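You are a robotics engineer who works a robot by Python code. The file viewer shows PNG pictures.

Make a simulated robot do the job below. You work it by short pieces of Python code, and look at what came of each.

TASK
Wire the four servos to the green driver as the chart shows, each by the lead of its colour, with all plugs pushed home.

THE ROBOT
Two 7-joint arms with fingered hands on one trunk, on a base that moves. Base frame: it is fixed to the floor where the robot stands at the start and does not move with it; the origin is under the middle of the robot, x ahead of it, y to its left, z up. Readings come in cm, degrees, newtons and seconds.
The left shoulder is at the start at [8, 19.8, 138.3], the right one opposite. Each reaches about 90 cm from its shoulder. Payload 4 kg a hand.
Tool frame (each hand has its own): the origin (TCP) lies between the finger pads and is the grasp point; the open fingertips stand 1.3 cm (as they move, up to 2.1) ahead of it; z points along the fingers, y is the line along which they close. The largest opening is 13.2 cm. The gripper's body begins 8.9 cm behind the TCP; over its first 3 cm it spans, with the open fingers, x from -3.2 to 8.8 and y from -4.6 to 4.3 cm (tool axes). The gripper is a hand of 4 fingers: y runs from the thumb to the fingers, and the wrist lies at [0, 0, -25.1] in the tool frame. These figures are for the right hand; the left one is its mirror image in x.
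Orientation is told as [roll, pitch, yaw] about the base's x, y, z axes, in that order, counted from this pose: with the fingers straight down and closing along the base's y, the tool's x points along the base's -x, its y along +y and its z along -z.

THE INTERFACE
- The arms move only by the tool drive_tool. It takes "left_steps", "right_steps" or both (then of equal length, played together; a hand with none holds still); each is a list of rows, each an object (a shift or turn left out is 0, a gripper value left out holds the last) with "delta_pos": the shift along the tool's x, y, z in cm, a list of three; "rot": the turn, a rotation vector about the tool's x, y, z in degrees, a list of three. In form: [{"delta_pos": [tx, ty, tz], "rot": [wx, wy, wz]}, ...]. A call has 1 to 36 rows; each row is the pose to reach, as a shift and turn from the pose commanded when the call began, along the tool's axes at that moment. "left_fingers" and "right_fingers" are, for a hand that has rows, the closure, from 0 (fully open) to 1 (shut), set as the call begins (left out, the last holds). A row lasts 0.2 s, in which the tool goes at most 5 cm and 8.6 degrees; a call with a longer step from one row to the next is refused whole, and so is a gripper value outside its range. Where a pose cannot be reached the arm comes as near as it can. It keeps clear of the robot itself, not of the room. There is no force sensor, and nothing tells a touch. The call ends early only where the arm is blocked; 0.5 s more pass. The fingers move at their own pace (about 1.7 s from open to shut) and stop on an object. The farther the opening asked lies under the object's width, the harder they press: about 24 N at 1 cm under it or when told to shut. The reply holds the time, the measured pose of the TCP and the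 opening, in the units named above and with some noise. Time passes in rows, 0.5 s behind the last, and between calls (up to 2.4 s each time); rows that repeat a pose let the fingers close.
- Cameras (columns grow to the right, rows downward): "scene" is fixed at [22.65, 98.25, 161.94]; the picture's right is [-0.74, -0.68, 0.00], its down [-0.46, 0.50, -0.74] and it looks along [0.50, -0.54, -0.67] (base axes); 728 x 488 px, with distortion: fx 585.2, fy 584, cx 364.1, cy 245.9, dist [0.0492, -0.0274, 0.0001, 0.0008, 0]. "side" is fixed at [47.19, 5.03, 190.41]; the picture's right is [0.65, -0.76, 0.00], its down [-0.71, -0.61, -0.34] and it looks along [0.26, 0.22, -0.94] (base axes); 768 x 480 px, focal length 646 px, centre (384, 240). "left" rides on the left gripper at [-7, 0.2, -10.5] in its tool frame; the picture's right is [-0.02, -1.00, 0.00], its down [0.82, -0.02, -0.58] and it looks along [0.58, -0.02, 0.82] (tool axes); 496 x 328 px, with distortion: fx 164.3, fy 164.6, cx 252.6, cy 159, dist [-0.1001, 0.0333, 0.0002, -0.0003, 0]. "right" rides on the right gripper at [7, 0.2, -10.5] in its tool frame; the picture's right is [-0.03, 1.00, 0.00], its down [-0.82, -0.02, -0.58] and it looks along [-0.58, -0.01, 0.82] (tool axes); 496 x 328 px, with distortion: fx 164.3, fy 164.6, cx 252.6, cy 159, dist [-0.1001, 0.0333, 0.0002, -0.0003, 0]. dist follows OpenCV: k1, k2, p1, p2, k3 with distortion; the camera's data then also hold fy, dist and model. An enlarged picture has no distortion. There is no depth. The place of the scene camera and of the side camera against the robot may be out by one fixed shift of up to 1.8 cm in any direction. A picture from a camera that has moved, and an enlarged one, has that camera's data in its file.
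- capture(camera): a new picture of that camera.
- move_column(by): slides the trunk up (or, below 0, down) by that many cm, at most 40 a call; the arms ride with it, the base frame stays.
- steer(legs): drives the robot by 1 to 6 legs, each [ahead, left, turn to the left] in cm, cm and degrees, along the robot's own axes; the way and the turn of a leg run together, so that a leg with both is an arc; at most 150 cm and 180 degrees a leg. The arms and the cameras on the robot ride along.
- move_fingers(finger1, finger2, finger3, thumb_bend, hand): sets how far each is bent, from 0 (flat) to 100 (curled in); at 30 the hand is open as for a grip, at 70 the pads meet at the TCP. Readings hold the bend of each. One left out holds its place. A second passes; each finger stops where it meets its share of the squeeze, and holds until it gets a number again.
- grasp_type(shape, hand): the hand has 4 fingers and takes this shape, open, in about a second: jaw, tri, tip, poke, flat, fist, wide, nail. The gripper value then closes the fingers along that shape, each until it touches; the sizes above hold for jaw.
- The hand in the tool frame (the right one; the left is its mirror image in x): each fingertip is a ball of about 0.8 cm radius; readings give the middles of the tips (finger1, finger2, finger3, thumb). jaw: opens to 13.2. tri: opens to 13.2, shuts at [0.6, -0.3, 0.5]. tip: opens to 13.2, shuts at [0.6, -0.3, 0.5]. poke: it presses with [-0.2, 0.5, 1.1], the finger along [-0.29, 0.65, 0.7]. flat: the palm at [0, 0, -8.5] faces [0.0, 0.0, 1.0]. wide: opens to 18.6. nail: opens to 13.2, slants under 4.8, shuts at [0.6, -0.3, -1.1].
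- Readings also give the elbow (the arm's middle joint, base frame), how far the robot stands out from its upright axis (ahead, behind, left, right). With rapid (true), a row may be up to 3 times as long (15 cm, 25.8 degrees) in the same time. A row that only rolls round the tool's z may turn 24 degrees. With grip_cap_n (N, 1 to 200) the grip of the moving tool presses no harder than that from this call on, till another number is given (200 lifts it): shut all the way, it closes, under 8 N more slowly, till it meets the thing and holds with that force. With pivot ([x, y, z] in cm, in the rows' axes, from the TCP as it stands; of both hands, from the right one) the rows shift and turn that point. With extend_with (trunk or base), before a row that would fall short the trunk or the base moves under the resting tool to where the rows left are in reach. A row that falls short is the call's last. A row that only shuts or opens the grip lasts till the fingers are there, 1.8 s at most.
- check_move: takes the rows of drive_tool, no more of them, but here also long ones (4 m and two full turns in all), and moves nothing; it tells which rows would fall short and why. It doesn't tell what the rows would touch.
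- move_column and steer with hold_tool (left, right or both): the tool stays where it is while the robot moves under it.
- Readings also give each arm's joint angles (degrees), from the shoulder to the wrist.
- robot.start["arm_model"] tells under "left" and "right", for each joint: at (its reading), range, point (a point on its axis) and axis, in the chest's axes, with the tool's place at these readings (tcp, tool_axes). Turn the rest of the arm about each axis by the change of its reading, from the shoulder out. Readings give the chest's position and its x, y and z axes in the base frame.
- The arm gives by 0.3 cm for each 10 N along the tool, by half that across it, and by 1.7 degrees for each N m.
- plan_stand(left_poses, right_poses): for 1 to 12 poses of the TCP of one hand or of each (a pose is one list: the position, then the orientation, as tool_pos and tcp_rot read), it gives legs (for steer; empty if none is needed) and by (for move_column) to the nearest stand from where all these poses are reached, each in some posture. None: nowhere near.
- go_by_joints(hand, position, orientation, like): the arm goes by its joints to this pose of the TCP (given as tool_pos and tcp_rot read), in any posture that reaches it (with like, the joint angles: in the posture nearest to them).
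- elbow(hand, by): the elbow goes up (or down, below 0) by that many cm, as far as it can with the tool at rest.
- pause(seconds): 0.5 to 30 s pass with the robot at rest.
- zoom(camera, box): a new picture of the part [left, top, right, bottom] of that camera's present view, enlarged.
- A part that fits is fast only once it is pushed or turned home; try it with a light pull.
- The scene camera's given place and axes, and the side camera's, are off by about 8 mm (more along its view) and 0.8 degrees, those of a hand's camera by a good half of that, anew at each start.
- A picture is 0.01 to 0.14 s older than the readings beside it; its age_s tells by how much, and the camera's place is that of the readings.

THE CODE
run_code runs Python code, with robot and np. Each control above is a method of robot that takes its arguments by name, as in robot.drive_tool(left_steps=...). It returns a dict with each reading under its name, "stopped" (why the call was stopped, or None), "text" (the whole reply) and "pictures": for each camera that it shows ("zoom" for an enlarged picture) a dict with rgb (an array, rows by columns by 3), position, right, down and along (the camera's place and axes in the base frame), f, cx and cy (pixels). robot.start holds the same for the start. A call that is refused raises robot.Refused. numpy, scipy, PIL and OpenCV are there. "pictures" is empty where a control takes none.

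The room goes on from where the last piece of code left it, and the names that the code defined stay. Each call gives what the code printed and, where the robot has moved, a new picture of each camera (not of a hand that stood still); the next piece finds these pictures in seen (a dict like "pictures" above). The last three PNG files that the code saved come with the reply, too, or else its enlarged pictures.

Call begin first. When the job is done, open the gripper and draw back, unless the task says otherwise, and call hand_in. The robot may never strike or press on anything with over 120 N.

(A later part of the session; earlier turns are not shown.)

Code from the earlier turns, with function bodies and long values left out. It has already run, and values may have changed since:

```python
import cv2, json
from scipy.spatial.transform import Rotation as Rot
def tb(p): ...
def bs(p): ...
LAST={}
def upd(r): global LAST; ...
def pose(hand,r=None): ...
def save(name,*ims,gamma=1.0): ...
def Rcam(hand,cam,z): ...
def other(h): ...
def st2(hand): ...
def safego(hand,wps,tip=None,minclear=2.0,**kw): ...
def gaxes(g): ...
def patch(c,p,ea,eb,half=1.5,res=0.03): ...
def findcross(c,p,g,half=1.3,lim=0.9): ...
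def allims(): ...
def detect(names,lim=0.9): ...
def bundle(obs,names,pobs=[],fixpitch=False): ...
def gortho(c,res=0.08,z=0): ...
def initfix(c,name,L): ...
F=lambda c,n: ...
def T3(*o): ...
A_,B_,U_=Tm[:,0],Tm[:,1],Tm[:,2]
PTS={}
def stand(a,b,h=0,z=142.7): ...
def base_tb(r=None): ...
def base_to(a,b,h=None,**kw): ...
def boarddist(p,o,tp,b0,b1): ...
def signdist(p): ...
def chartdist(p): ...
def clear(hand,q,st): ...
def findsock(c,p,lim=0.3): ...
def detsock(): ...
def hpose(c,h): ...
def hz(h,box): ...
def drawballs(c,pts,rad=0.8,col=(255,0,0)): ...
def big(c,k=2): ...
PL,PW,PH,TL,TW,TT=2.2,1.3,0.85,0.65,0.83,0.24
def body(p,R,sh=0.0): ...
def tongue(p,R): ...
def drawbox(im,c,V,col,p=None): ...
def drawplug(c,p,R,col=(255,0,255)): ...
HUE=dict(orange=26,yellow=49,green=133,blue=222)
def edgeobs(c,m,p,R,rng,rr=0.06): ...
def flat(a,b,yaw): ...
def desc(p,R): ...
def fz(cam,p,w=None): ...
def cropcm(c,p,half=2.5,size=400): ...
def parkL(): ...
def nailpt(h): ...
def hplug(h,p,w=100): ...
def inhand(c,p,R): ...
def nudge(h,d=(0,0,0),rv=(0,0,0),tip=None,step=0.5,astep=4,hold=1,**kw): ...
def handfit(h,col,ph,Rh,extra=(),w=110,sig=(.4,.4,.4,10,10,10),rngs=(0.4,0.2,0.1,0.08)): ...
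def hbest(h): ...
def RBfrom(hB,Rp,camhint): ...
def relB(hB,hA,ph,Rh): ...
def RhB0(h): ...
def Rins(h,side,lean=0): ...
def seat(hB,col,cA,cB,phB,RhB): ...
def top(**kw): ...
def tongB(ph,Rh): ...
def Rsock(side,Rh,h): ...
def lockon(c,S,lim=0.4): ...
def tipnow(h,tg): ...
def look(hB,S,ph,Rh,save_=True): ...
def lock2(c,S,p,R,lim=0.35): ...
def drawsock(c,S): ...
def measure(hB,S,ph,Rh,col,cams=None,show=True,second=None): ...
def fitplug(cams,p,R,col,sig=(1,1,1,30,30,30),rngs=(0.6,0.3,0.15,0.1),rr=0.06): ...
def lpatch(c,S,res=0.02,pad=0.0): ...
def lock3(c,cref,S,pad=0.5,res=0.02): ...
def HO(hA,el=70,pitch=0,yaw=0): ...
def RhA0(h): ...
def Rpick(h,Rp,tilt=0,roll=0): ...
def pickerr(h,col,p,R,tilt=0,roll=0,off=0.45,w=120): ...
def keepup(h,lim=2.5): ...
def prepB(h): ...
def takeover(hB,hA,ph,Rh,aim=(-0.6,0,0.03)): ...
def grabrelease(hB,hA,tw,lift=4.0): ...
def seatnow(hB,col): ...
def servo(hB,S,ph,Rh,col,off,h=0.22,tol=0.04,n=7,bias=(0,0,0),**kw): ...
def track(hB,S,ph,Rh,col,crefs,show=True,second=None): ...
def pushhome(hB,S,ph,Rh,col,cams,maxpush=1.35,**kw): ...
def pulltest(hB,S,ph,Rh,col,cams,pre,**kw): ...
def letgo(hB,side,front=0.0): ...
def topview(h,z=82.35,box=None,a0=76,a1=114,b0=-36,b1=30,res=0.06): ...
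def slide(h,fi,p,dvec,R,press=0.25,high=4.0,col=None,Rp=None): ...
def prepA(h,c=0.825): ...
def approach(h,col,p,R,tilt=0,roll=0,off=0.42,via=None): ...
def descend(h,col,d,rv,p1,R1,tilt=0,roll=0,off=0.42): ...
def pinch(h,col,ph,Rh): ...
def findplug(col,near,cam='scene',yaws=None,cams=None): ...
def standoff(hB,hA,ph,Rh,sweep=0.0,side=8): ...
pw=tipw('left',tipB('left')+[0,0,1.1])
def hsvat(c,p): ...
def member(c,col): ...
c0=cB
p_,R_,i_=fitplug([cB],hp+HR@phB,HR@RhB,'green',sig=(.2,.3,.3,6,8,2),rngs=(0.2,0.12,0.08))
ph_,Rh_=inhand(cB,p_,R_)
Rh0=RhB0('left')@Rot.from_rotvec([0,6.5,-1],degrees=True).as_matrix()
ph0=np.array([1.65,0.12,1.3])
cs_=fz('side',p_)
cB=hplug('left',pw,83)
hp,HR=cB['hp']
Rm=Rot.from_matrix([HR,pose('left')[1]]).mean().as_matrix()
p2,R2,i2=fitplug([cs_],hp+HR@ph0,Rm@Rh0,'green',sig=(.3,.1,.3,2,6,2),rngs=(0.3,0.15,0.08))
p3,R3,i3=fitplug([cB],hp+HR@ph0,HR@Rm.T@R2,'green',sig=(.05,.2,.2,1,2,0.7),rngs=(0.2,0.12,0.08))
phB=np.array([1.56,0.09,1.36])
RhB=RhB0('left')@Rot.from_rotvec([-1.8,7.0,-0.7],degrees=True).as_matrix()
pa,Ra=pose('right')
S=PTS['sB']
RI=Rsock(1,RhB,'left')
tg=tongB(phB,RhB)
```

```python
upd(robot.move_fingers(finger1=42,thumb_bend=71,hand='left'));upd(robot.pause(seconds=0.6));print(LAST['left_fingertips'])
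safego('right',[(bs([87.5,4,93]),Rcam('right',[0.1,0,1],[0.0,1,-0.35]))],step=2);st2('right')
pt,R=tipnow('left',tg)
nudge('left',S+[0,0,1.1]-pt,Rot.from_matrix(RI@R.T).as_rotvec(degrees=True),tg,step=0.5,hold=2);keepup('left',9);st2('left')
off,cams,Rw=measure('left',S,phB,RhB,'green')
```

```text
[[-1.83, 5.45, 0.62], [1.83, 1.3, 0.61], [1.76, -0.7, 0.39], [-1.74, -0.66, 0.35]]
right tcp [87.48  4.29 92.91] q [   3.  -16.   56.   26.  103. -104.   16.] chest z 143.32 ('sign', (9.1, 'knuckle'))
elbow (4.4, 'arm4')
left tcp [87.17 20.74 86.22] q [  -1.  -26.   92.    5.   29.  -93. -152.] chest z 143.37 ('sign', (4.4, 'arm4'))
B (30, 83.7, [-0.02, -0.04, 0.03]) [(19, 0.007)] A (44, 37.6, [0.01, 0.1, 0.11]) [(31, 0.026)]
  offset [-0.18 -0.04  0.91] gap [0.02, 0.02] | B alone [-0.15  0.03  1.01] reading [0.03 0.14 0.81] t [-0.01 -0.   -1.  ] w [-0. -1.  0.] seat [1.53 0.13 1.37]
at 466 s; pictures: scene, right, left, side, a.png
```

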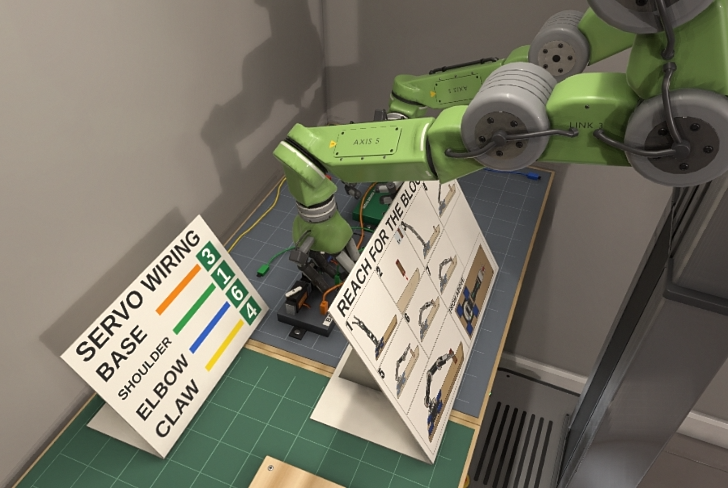

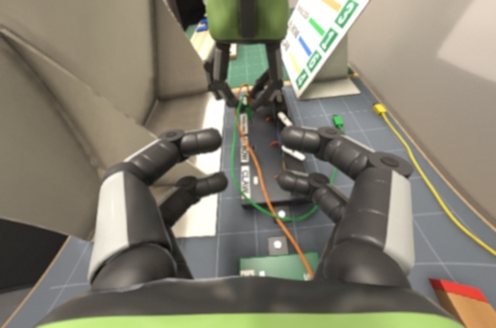

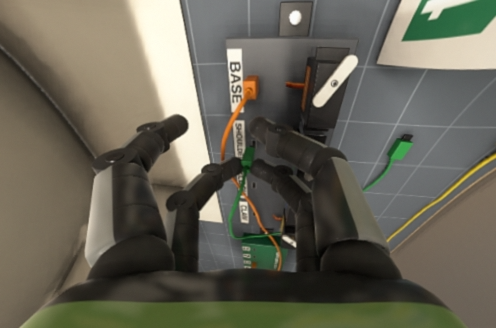

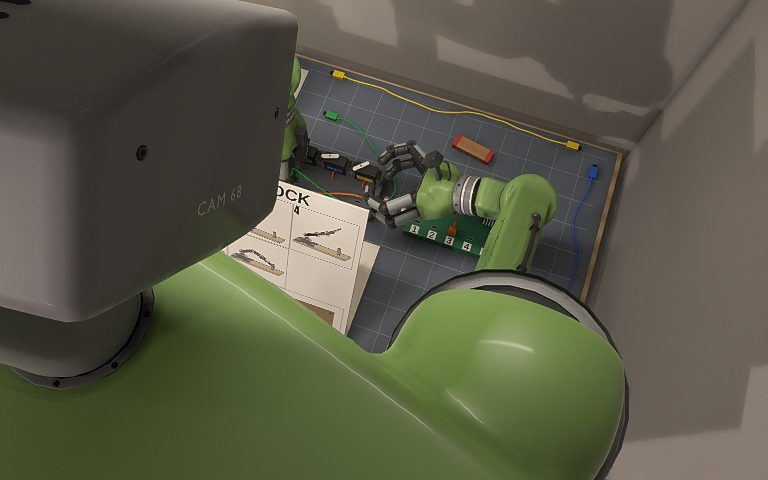

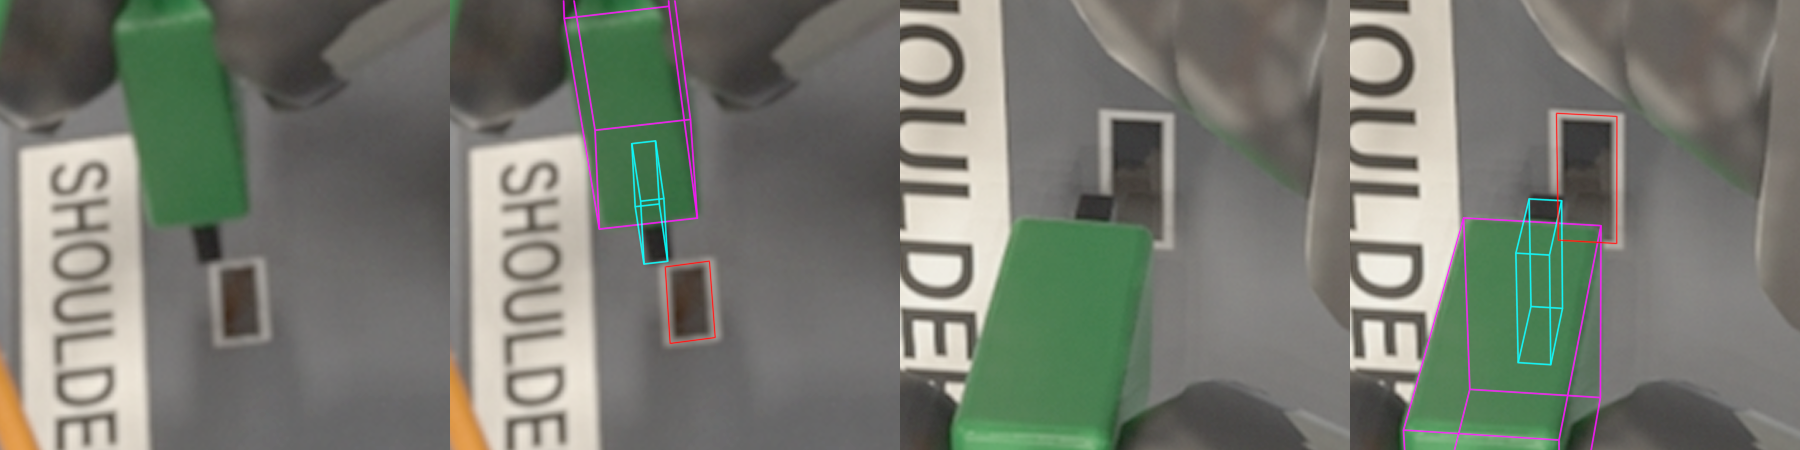

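```python
import inspect
nudge('left',np.array([0,0,.35])-off,hold=2)
off,cams,Rw=measure('left',S,phB,RhB,'green')
off,cams,ok=servo('left',S,phB,RhB,'green',off)
print(ok)
off,cams,Rw=measure('left',S,phB,RhB,'green',cams=cams)
```

```text
B (21, 83.5, [-0.04, 0.04, -0.02]) [(19, 0.007)] A (37, 37.4, [-0.14, 0.0, 0.01]) [(32, 0.023)]
  offset [0.06 0.01 0.54] gap [0.02, 0.02] | B alone [0.08 0.03 0.58] reading [0.2  0.17 0.51] t [-0.01 -0.   -1.  ] w [-0.01 -1.    0.  ] seat [1.53 0.13 1.37]
B (19, 80.9, [0.12, 0.01, -0.02]) [(19, 0.006)] A (26, 29.5, [-0.14, -0.01, -0.0]) [(28, 0.026)]
  offset [-0.11 -0.06  0.31] gap [0.01, 0.01] | B alone [-0.08 -0.02  0.37] reading [0.06 0.06 0.16] t [-0.01 -0.   -1.  ] w [-0. -1.  0.] seat [1.53 0.14 1.37]
B (17, 75.2, [0.03, -0.07, 0.04]) [(20, 0.011)] A (35, 34.5, [0.01, 0.02, 0.02]) [(30, 0.034)]
  offset [-0.03  0.08  0.25] gap [0.01, 0.01] | B alone [-0.01  0.14  0.33] reading [0.09 0.17 0.24] t [ 0. -0. -1.] w [-0.01 -1.    0.  ] seat [1.54 0.14 1.37]
B (16, 63.2, [-0.05, -0.08, 0.05]) [(20, 0.015)] A (29, 30.7, [0.02, 0.02, 0.02]) [(29, 0.027)]
  offset [-0.06  0.06  0.15] gap [0.0, 0.0] | B alone [-0.04  0.1   0.21] reading [-0.05  0.13  0.07] t [ 0.01 -0.   -1.  ] w [-0. -1.  0.] seat [1.53 0.13 1.37]
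B (21, 71.2, [-0.0, -0.1, 0.06]) [(20, 0.011)] A (25, 28.7, [0.02, 0.02, 0.02]) [(30, 0.036)]
  offset [-0.04 -0.04  0.17] gap [0.01, 0.01] | B alone [-0.03 -0.03  0.19] reading [-0.01  0.08  0.14] t [ 0.   -0.01 -1.  ] w [-0.   -1.    0.01] seat [1.53 0.14 1.37]
B (19, 87.6, [0.04, 0.04, -0.03]) [(20, 0.012)] A (33, 31.4, [0.02, 0.01, 0.01]) [(30, 0.034)]
  offset [ 0.01 -0.09  0.31] gap [0.01, 0.01] | B alone [ 0.04 -0.    0.44] reading [ 0.09 -0.02  0.29] t [ 0. -0. -1.] w [-0. -1.  0.] seat [1.54 0.13 1.37]
B (17, 91.0, [0.03, 0.03, -0.03]) [(20, 0.012)] A (35, 32.1, [0.02, 0.02, 0.02]) [(30, 0.029)]
  offset [-0.01 -0.03  0.33] gap [0.01, 0.01] | B alone [0.02 0.06 0.47] reading [0.06 0.03 0.32] t [ 0.01 -0.   -1.  ] w [-0.01 -1.    0.  ] seat [1.54 0.13 1.37]
True
B (19, 86.7, [0.0, 0.0, -0.0]) [(20, 0.012)] A (35, 32.8, [0.0, 0.0, 0.0]) [(30, 0.029)]
  offset [-0.01 -0.03  0.33] gap [0.01, 0.01] | B alone [0.02 0.06 0.47] reading [0.06 0.03 0.32] t [ 0.01 -0.   -1.  ] w [-0.01 -1.    0.  ] seat [1.54 0.13 1.37]
at 473 s; pictures: scene, left, side, a.png
```

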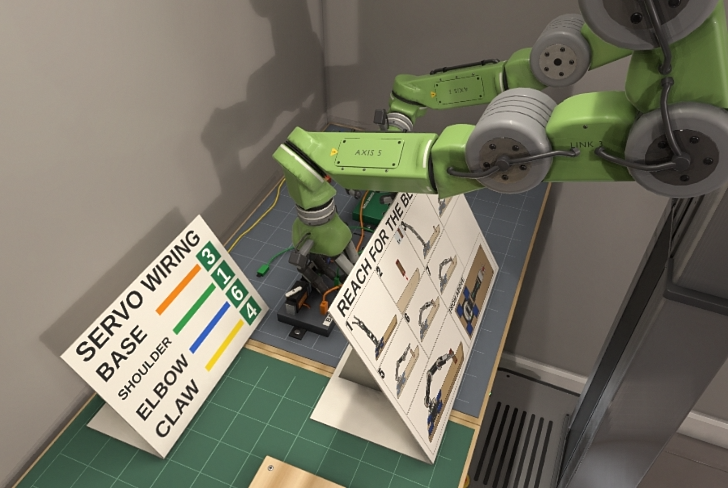

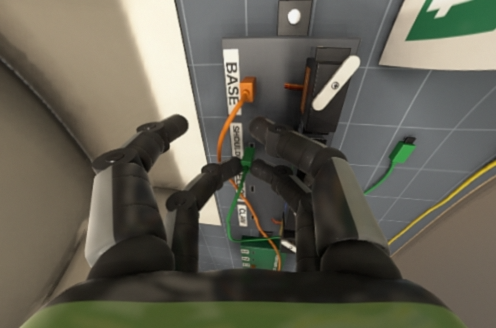

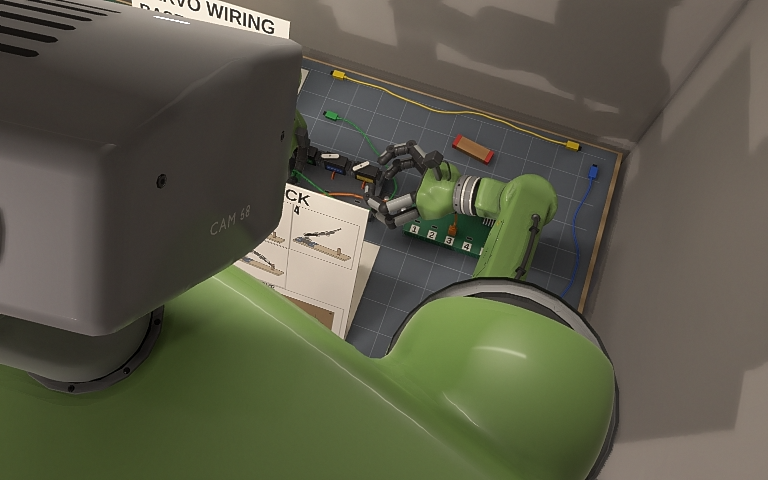

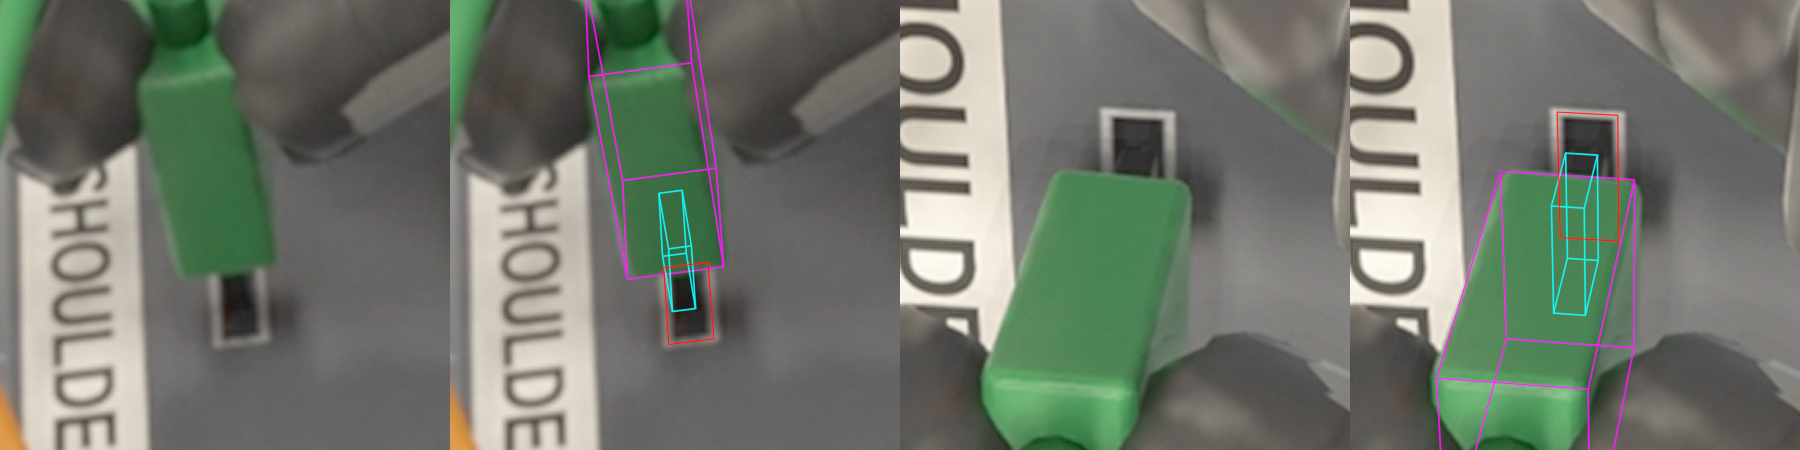

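```python
nudge('left',np.array([0,0,-0.25])-off*[.5,.5,1],step=.15,hold=2)
o,tt,sp=track('left',S,phB,RhB,'green',cams)
```

```text
tongue [-0.04  0.02 -0.06] 0.02 t [-0.02 -0.01 -1.  ] | reading [ 0.23  0.07 -0.06] seat [1.56 0.24 1.4 ] locks 0.057 0.063 [(32, 0.05)] [(21, 0.009)] sign 2.5
at 474 s; pictures: scene, left, side, a.png
```

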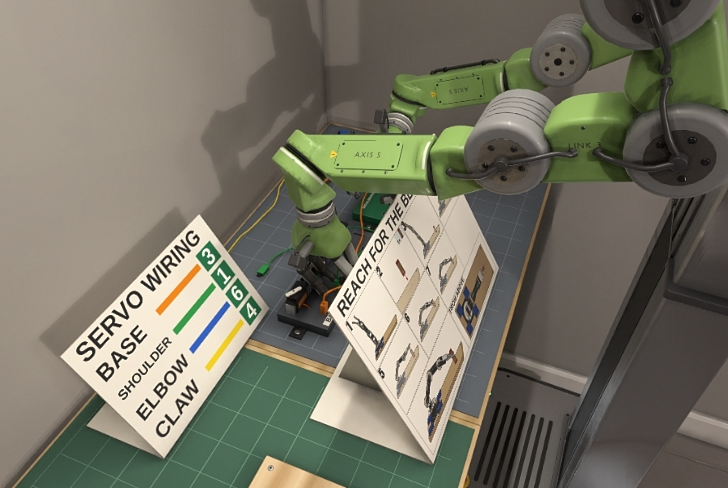

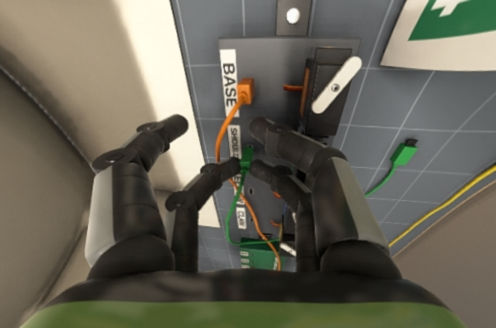

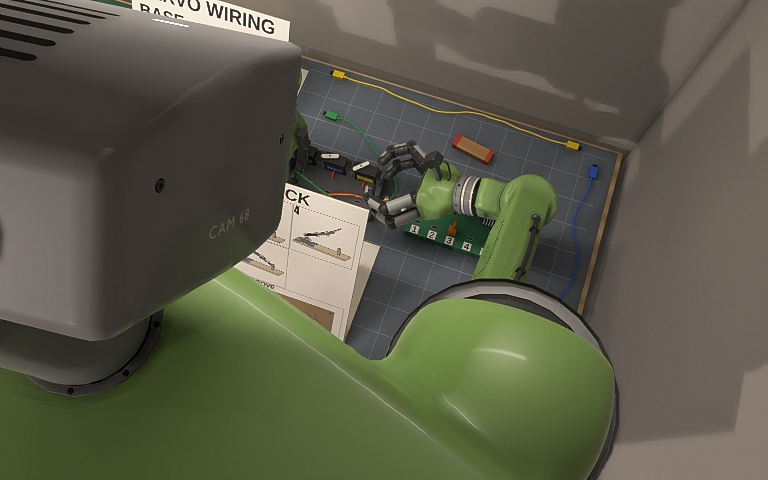

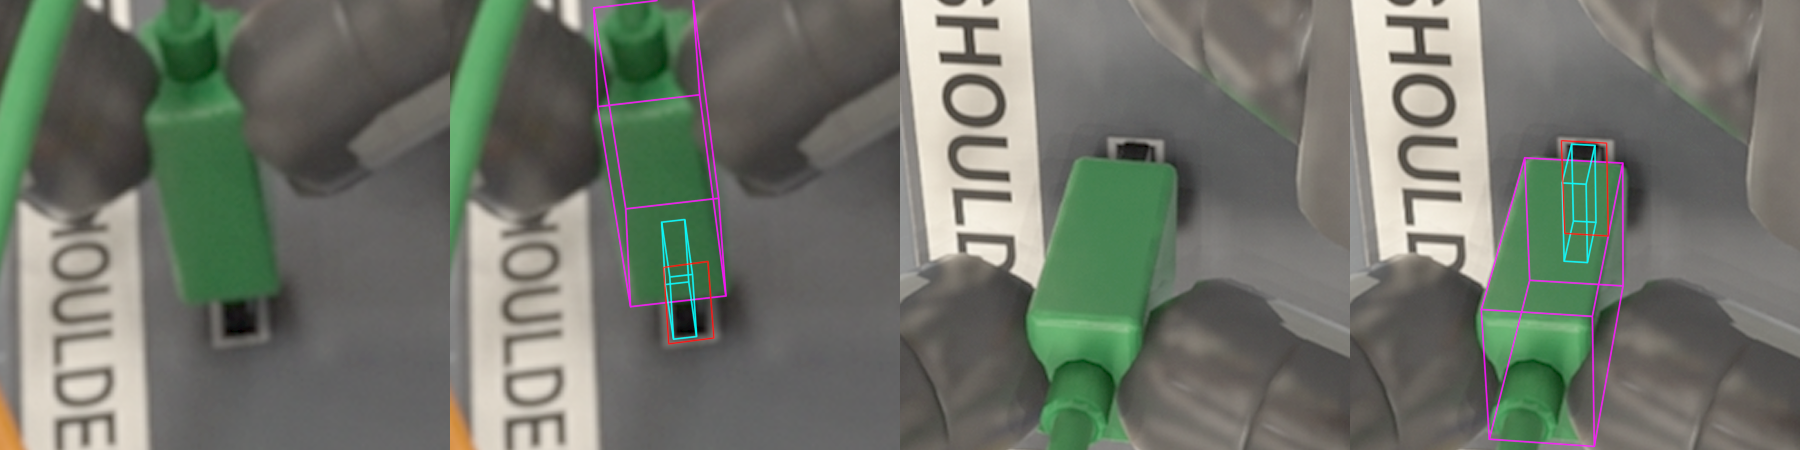

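```python
o,pre=pushhome('left',S,phB,RhB,'green',cams);print(o,pre)
```

```text
tongue [-0.04  0.01 -0.07] 0.02 t [-0.02 -0.01 -1.  ] | reading [ 0.23  0.07 -0.06] seat [1.56 0.24 1.4 ] locks 0.057 0.063 [(32, 0.044)] [(21, 0.01)] sign 2.5
  tongue [-0.04 -0.   -0.08] 0.01 t [ 0.01 -0.01 -1.  ] | reading [ 0.36  0.02 -0.36] seat [1.58 0.36 1.32] locks 0.072 0.081 [(33, 0.048)] [(20, 0.005)] sign 2.4
  tongue [ 0.05 -0.06 -0.16] 0.17 t [ 0.01 -0.01 -1.  ] | reading [ 0.3   0.11 -0.5 ] seat [1.59 0.11 1.21] locks 0.098 0.1 [(19, 0.027)] [(3, 0.018)] sign 2.3
  tongue [ 0.01 -0.05 -0.37] 0.15 t [ 0.01 -0.01 -1.  ] | reading [ 0.24  0.06 -0.77] seat [1.59 0.11 1.18] locks 0.129 0.119 [(14, 0.019)] [(3, 0.035)] sign 2.1
  tongue [-0.18 -0.03 -0.52] 0.04 t [ 0.01 -0.01 -1.  ] | reading [ 0.03  0.16 -0.82] seat [1.59 0.26 1.19] locks 0.136 0.131 [(11, 0.046)] [(13, 0.019)] sign 1.9
  tongue [-0.1   0.2  -0.26] 0.03 t [ 0.01 -0.02 -1.  ] | reading [ 0.26  0.11 -0.95] seat [1.6  0.36 1.2 ] locks 0.147 0.126 [(15, 0.031)] [(11, 0.011)] sign 1.7
[-0.16  0.16 -0.26] 1.3043205219187968
at 481 s; pictures: scene, left, side, a.png
```

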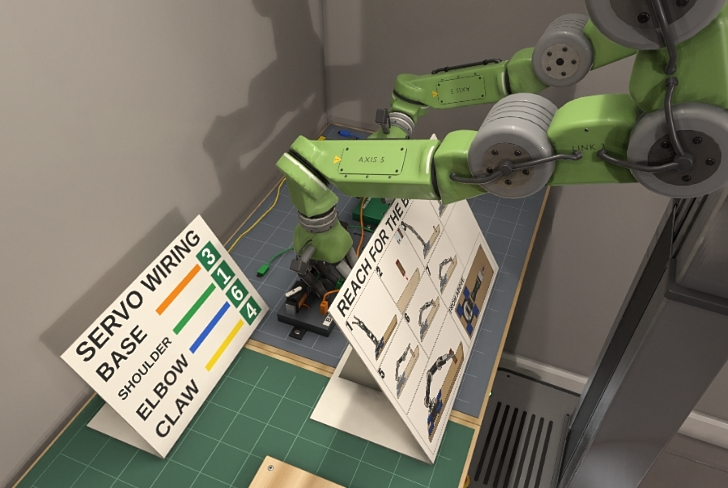

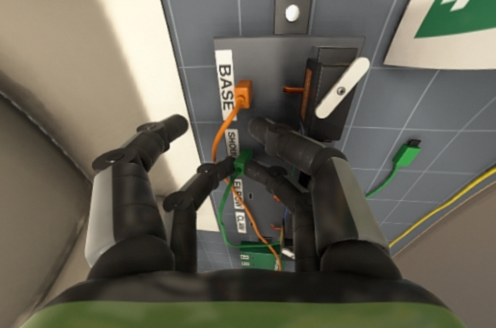

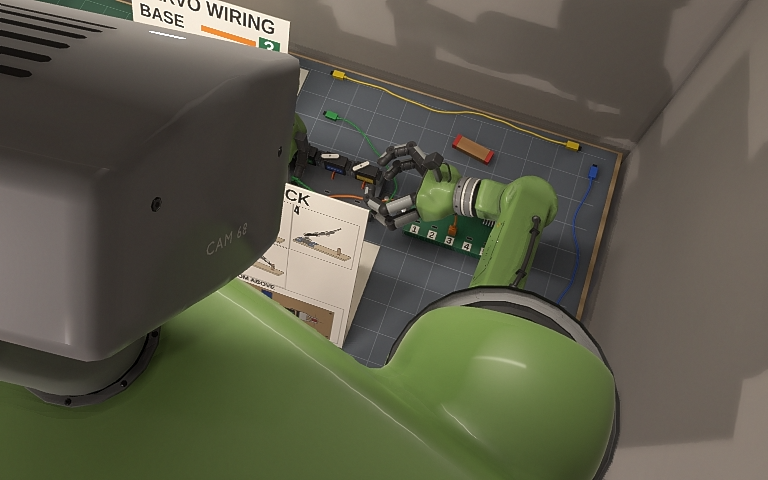

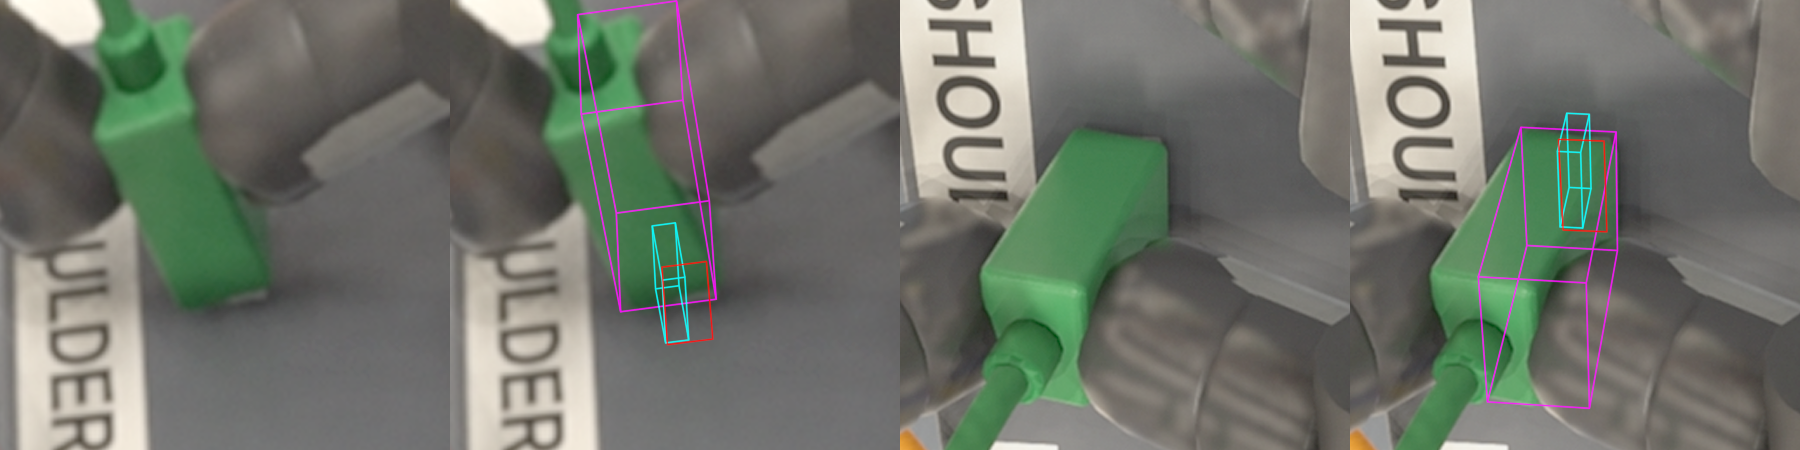

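```python
def freefit(hB,S,col,crefs,inits=((0,-0.1),(8,-0.1),(15,-0.1),(-8,-0.1),(-15,-0.1),(0,-0.6),(8,-0.4)),second=None,side=1):
    cB=hplug(hB,S+[0,0,1.0],83);cA=fz(second,S+[0,0,1.0]) if second else hplug(other(hB),S+[0,0,1.0],83)
    cA,iA=lock3(cA,crefs[0],S);cB,iB=lock3(cB,crefs[1],S);best=None
    for ang,z in inits:
        t=bs([np.sin(np.radians(ang)),0,-np.cos(np.radians(ang))]);w=-B_;R=np.array([t,w,np.cross(t,w)]).T
        p=S+[0,0,z]-t*(PL/2+TL)
        p,R,info=fitplug([cA,cB],p,R,col,sig=(.3,.3,.3,5,8,5),rngs=(0.3,0.2,0.15,0.08))
        s=sum(i[1] or 1 for i in info)/max(1,sum(i[0] for i in info))
        if best is None or s<best[0]: best=(s,p,R,info)
    _,p,R,info=best;o=p+R[:,0]*(PL/2+TL)-S
    sp,sR=inhand(cB,p,R)
    print('tongue',tb(o),'t',tb(R[:,0]),'w',tb(R[:,1]),info,'seat',sp,'t in hand',sR[:,0],iA,iB)
    a,b=cropcm(cA,S+[0,0,0.9],2.0,450),cropcm(cB,S+[0,0,0.9],2.0,450)
    save('a',a,drawsock(drawplug(a,p,R),S),b,drawsock(drawplug(b,p,R),S),gamma=0.6)
    return o,R,sp,sR
o,Rw,sp,sR=freefit('left',S,'green',cams)
upd(robot.pause(seconds=0.5));print(LAST['left_fingertips'],[ (k,LAST[k]) for k in LAST if 'bend' in k])
```

```text
tongue [ 0.09  0.22 -0.2 ] t [ 0.2   0.01 -0.98] w [-0.02 -1.   -0.01] [(23, 0.019), (21, 0.005)] seat [1.44 0.54 0.88] t in hand [-0.05 -0.29  0.96] (0.148, [-0.01, -0.17, -0.19]) (0.126, [0.02, 0.03, -0.02])
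[[-1.83, 5.45, 0.62], [1.8, 1.71, 0.72], [1.77, -0.12, 0.04], [-1.95, -0.61, 0.46]] [('left_bend', [42.0, 64.0, 73.0, 71.0]), ('right_bend', [63.0, 63.0, 63.0, 48.0])]
at 481 s; pictures: scene, side, a.png
```

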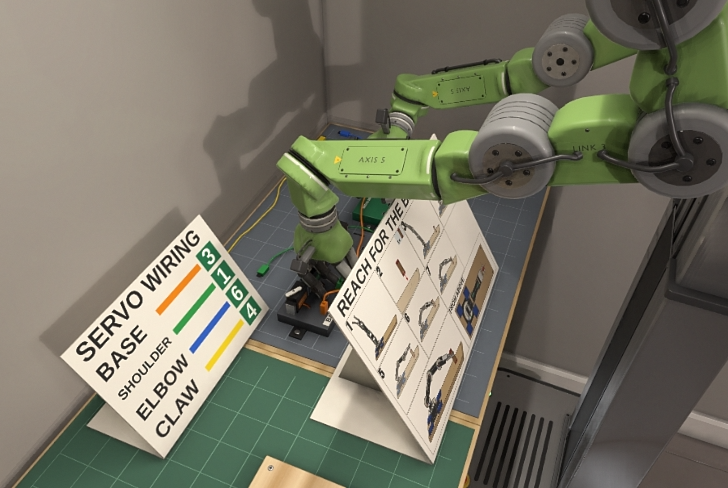

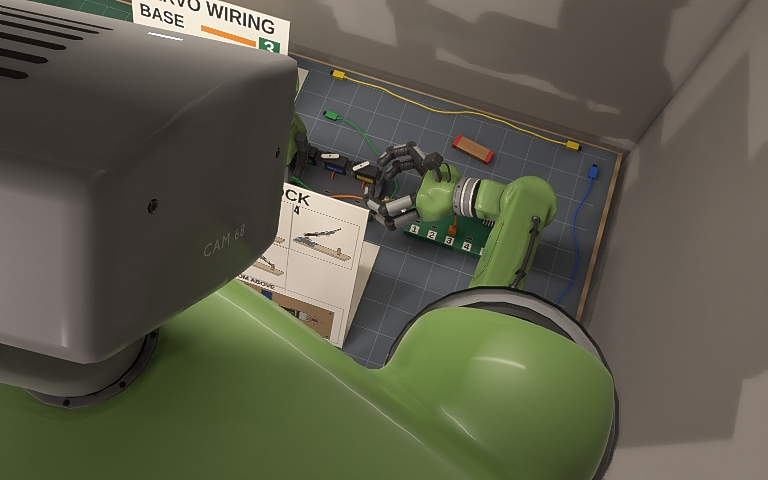

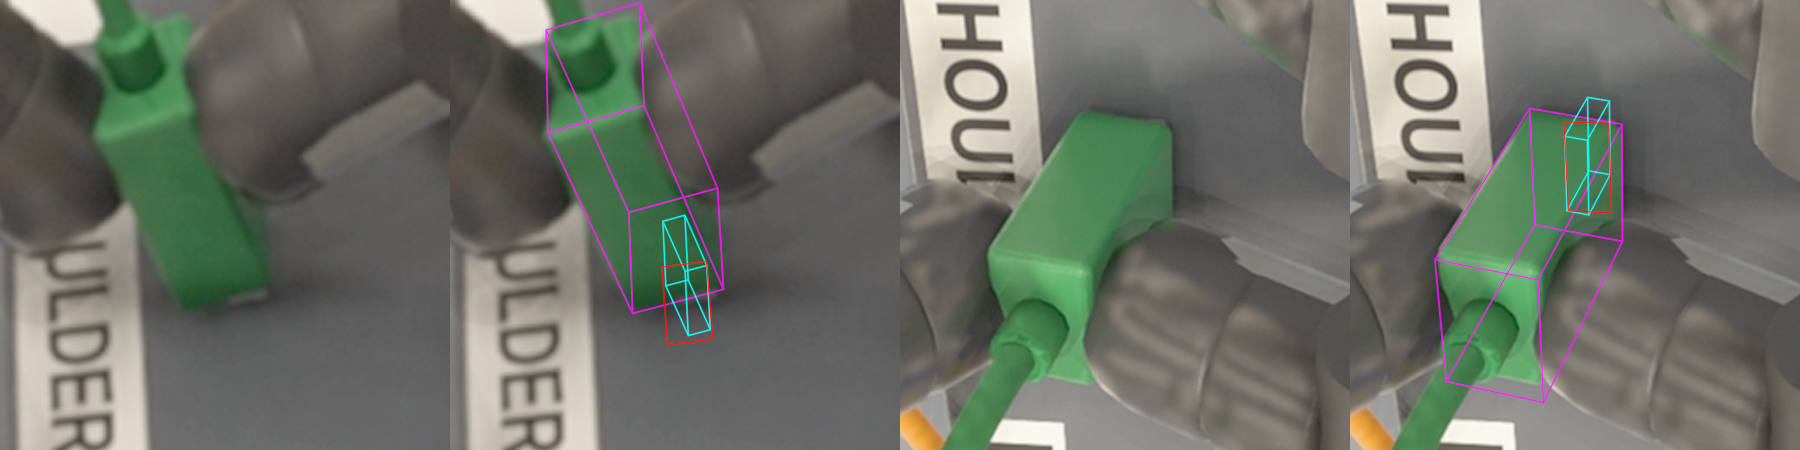

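```python
nudge('left',bs([0.22,0,0.08]),step=0.1,hold=2)
o,Rw,sp,sR=freefit('left',S,'green',cams);print(LAST['left_fingertips'],LAST['left_bend'])
nudge('left',bs([0.2,0,0.0]),step=0.1,hold=2)
o,Rw,sp,sR=freefit('left',S,'green',cams);print(LAST['left_fingertips'],LAST['left_bend'])
```

```text
tongue [ 0.11  0.23 -0.2 ] t [ 0.2   0.01 -0.98] w [-0.03 -1.   -0.02] [(23, 0.015), (23, 0.006)] seat [1.46 0.61 0.92] t in hand [-0.05 -0.29  0.96] (0.149, [-0.01, -0.17, -0.19]) (0.128, [0.04, 0.01, -0.01])
[[-1.83, 5.45, 0.62], [1.84, 1.75, 0.76], [1.79, -0.09, 0.18], [-1.76, -0.58, 0.51]] [42.0, 64.0, 73.0, 70.0]
tongue [ 0.08  0.22 -0.2 ] t [ 0.2   0.01 -0.98] w [-0.02 -1.   -0.01] [(23, 0.018), (21, 0.005)] seat [1.41 0.58 0.83] t in hand [-0.04 -0.29  0.96] (0.149, [-0.05, -0.2, -0.22]) (0.125, [-0.02, -0.01, 0.01])
[[-1.83, 5.45, 0.62], [1.84, 1.75, 0.76], [1.75, -0.07, 0.19], [-1.93, -0.57, 0.52]] [42.0, 64.0, 73.0, 71.0]
at 483 s; pictures: scene, side, a.png
```

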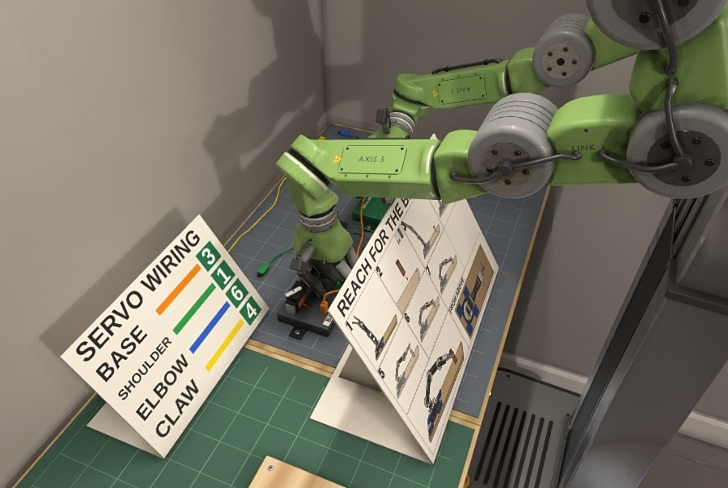

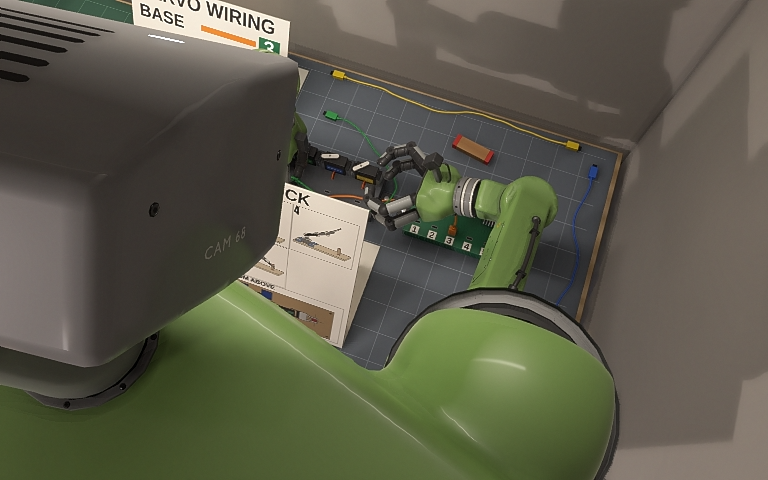

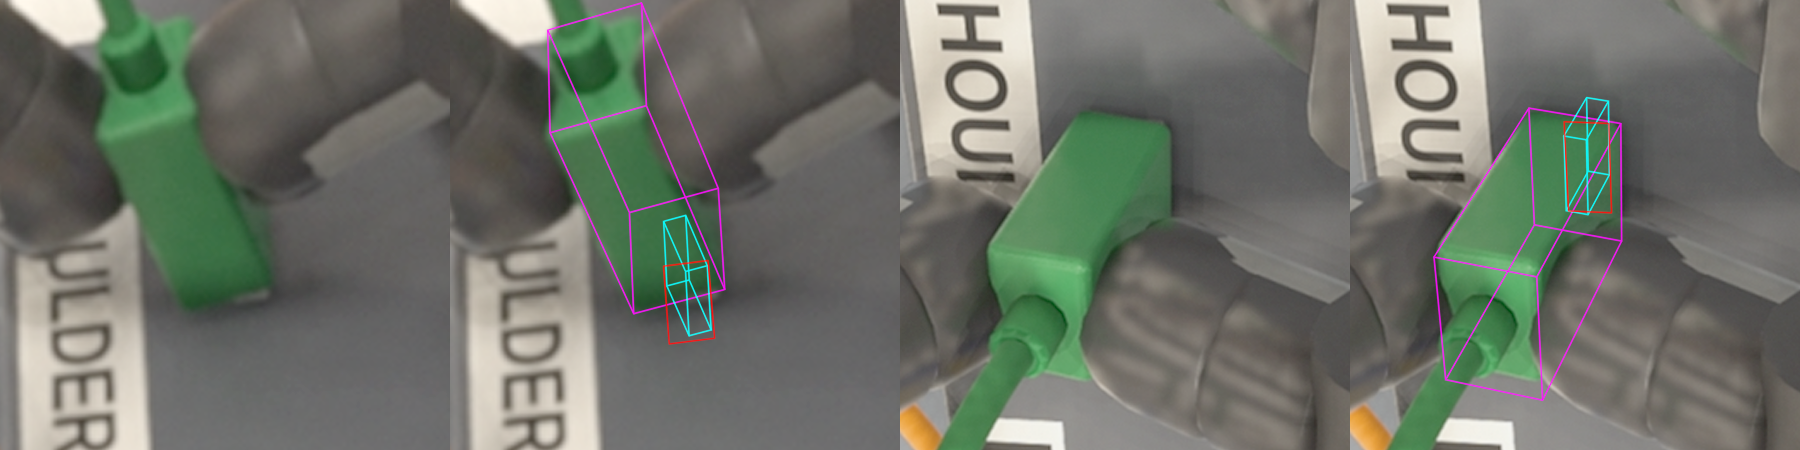

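```python
p,R=pose('left');print('tcp',tb(p),'z',tb(R[:,2]),'y',tb(R[:,1]))
for f in LAST['left_fingertips']: print(tb(p+R@np.array(f)))
c1=hplug('right',S+bs([2.5,0,3.5]),200);c2=hplug('left',S+bs([2.5,0,3]),200);c3=fz('scene',S+bs([2.5,0,3.5]))
save('a',big(c1,1.5)['rgb'] if isinstance(big(c1,1.5),dict) else big(c1,1.5),big(c2,1.5)['rgb'],gamma=0.6);save('b',c3['rgb'],gamma=0.6)
```

```text
tcp [87.31 20.59 84.48] z [-0.09 -0.02 -1.  ] y [-0.99  0.04  0.09]
[81.9  22.63 84.33]
[85.42 18.81 83.93]
[87.29 18.83 84.32]
[87.9  22.48 83.87]
at 483 s; pictures: a.png, b.png
```

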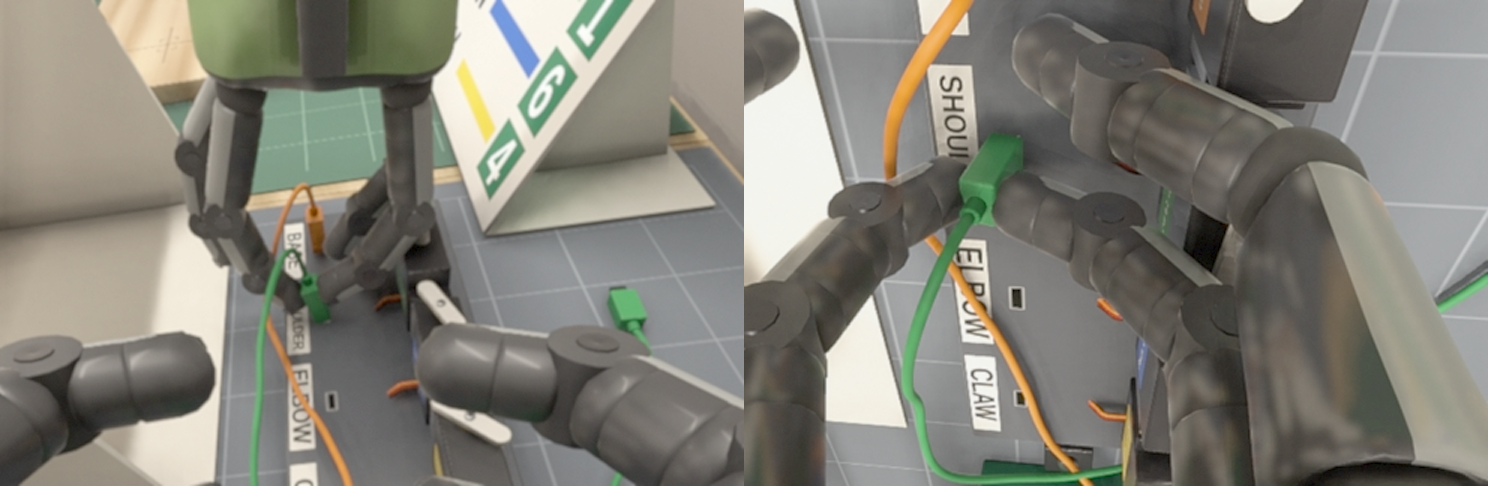

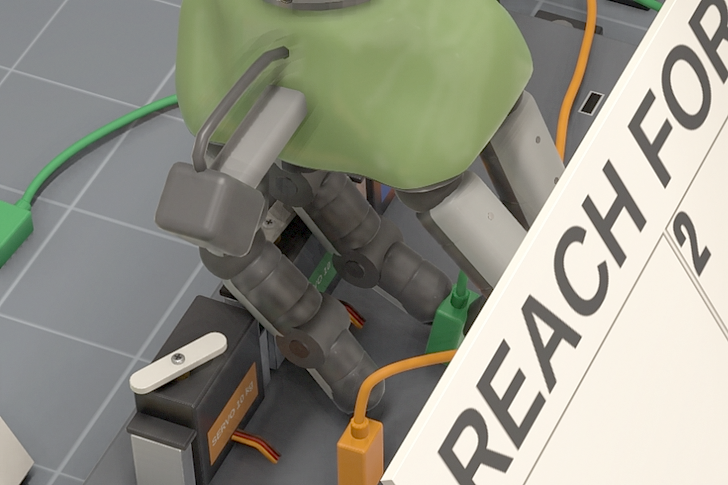

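```python
nudge('left',bs([-0.4,0,0.45]),step=0.15,hold=2)
o,Rw,sp,sR=freefit('left',S,'green',cams);print(LAST['left_fingertips'],LAST['left_bend'])
p,R=pose('left');print('tcp',tb(p),'z',tb(R[:,2]),'y',tb(R[:,1]))
```

```text
tongue [ 0.04  0.19 -0.19] t [ 0.17 -0.02 -0.99] w [ 0.   -1.    0.02] [(21, 0.016), (21, 0.007)] seat [1.36 0.5  0.84] t in hand [-0.01 -0.27  0.96] (0.146, [-0.11, -0.16, -0.17]) (0.132, [0.06, 0.02, -0.02])
[[-1.83, 5.45, 0.62], [1.79, 1.68, 0.67], [1.8, -0.13, 0.14], [-1.81, -0.6, 0.42]] [42.0, 64.0, 73.0, 71.0]
tcp [87.34 20.6  84.41] z [-0.11 -0.02 -0.99] y [-0.99  0.04  0.11]
at 485 s; pictures: scene, side, a.png
```

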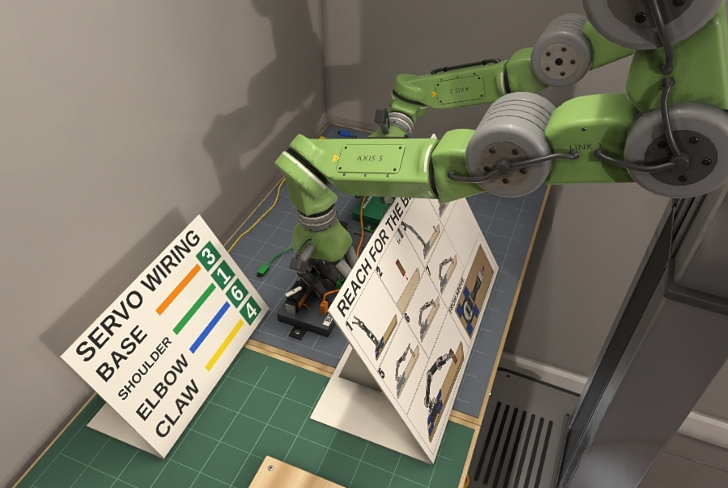

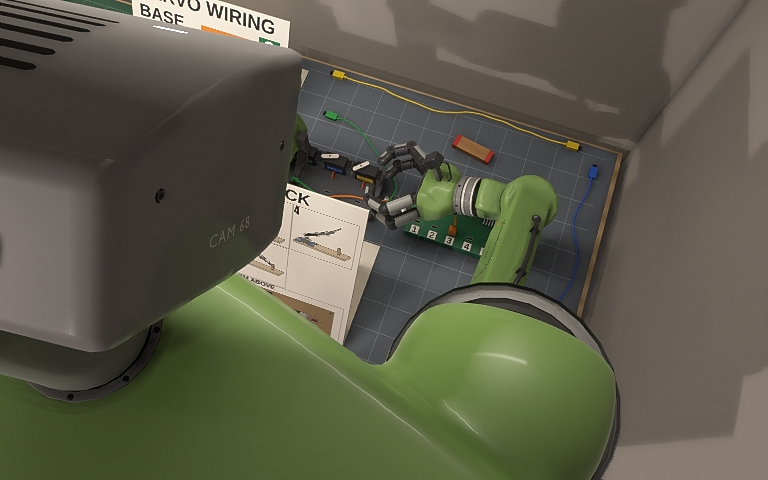

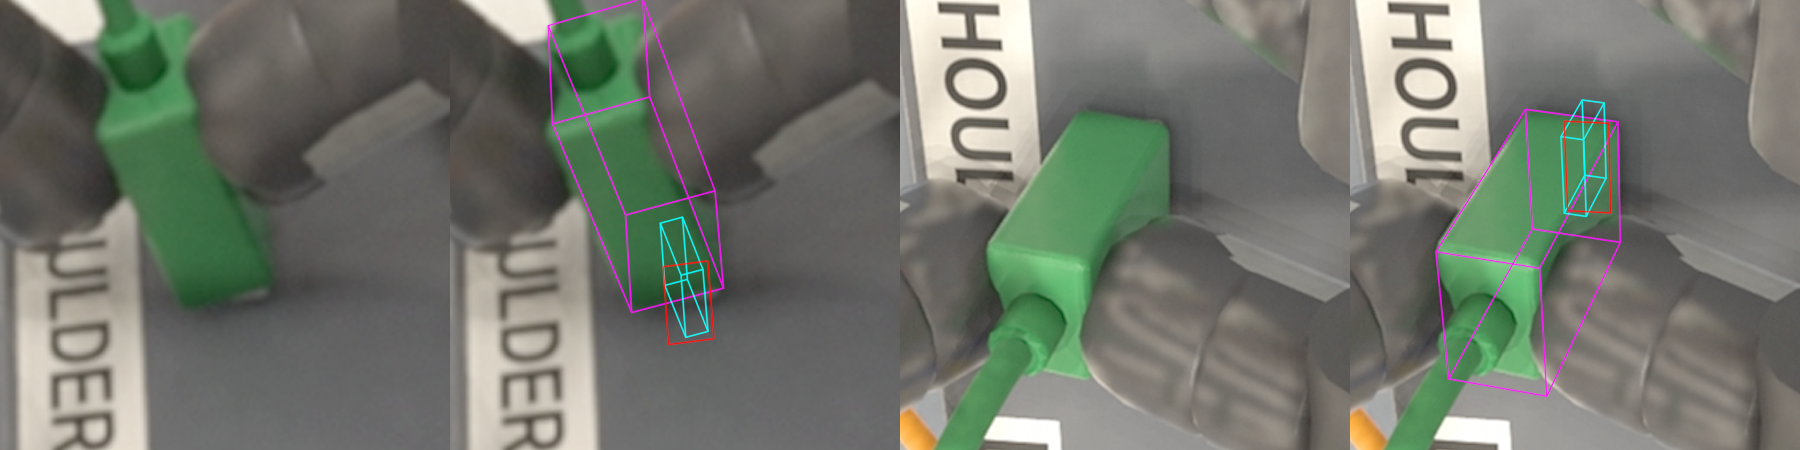

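```python
nudge('left',bs([-0.1,0,0.4]),step=0.15,hold=2)
o,Rw,sp,sR=freefit('left',S,'green',cams);print(LAST['left_fingertips'],LAST['left_bend'])
p,R=pose('left');print('tcp',tb(p),'z',tb(R[:,2]),'y',tb(R[:,1]))
```

```text
tongue [ 0.06  0.21 -0.2 ] t [ 0.18 -0.   -0.98] w [-0. -1.  0.] [(23, 0.015), (21, 0.007)] seat [1.38 0.39 0.89] t in hand [-0.02 -0.29  0.96] (0.142, [-0.1, -0.22, -0.24]) (0.128, [0.01, 0.09, -0.07])
[[-1.83, 5.45, 0.62], [1.75, 1.6, 0.73], [1.71, -0.25, 0.12], [-1.81, -0.58, 0.49]] [42.0, 65.0, 73.0, 71.0]
tcp [87.2  20.75 84.6 ] z [-0.11 -0.02 -0.99] y [-0.99  0.04  0.11]
at 486 s; pictures: scene, side, a.png
```

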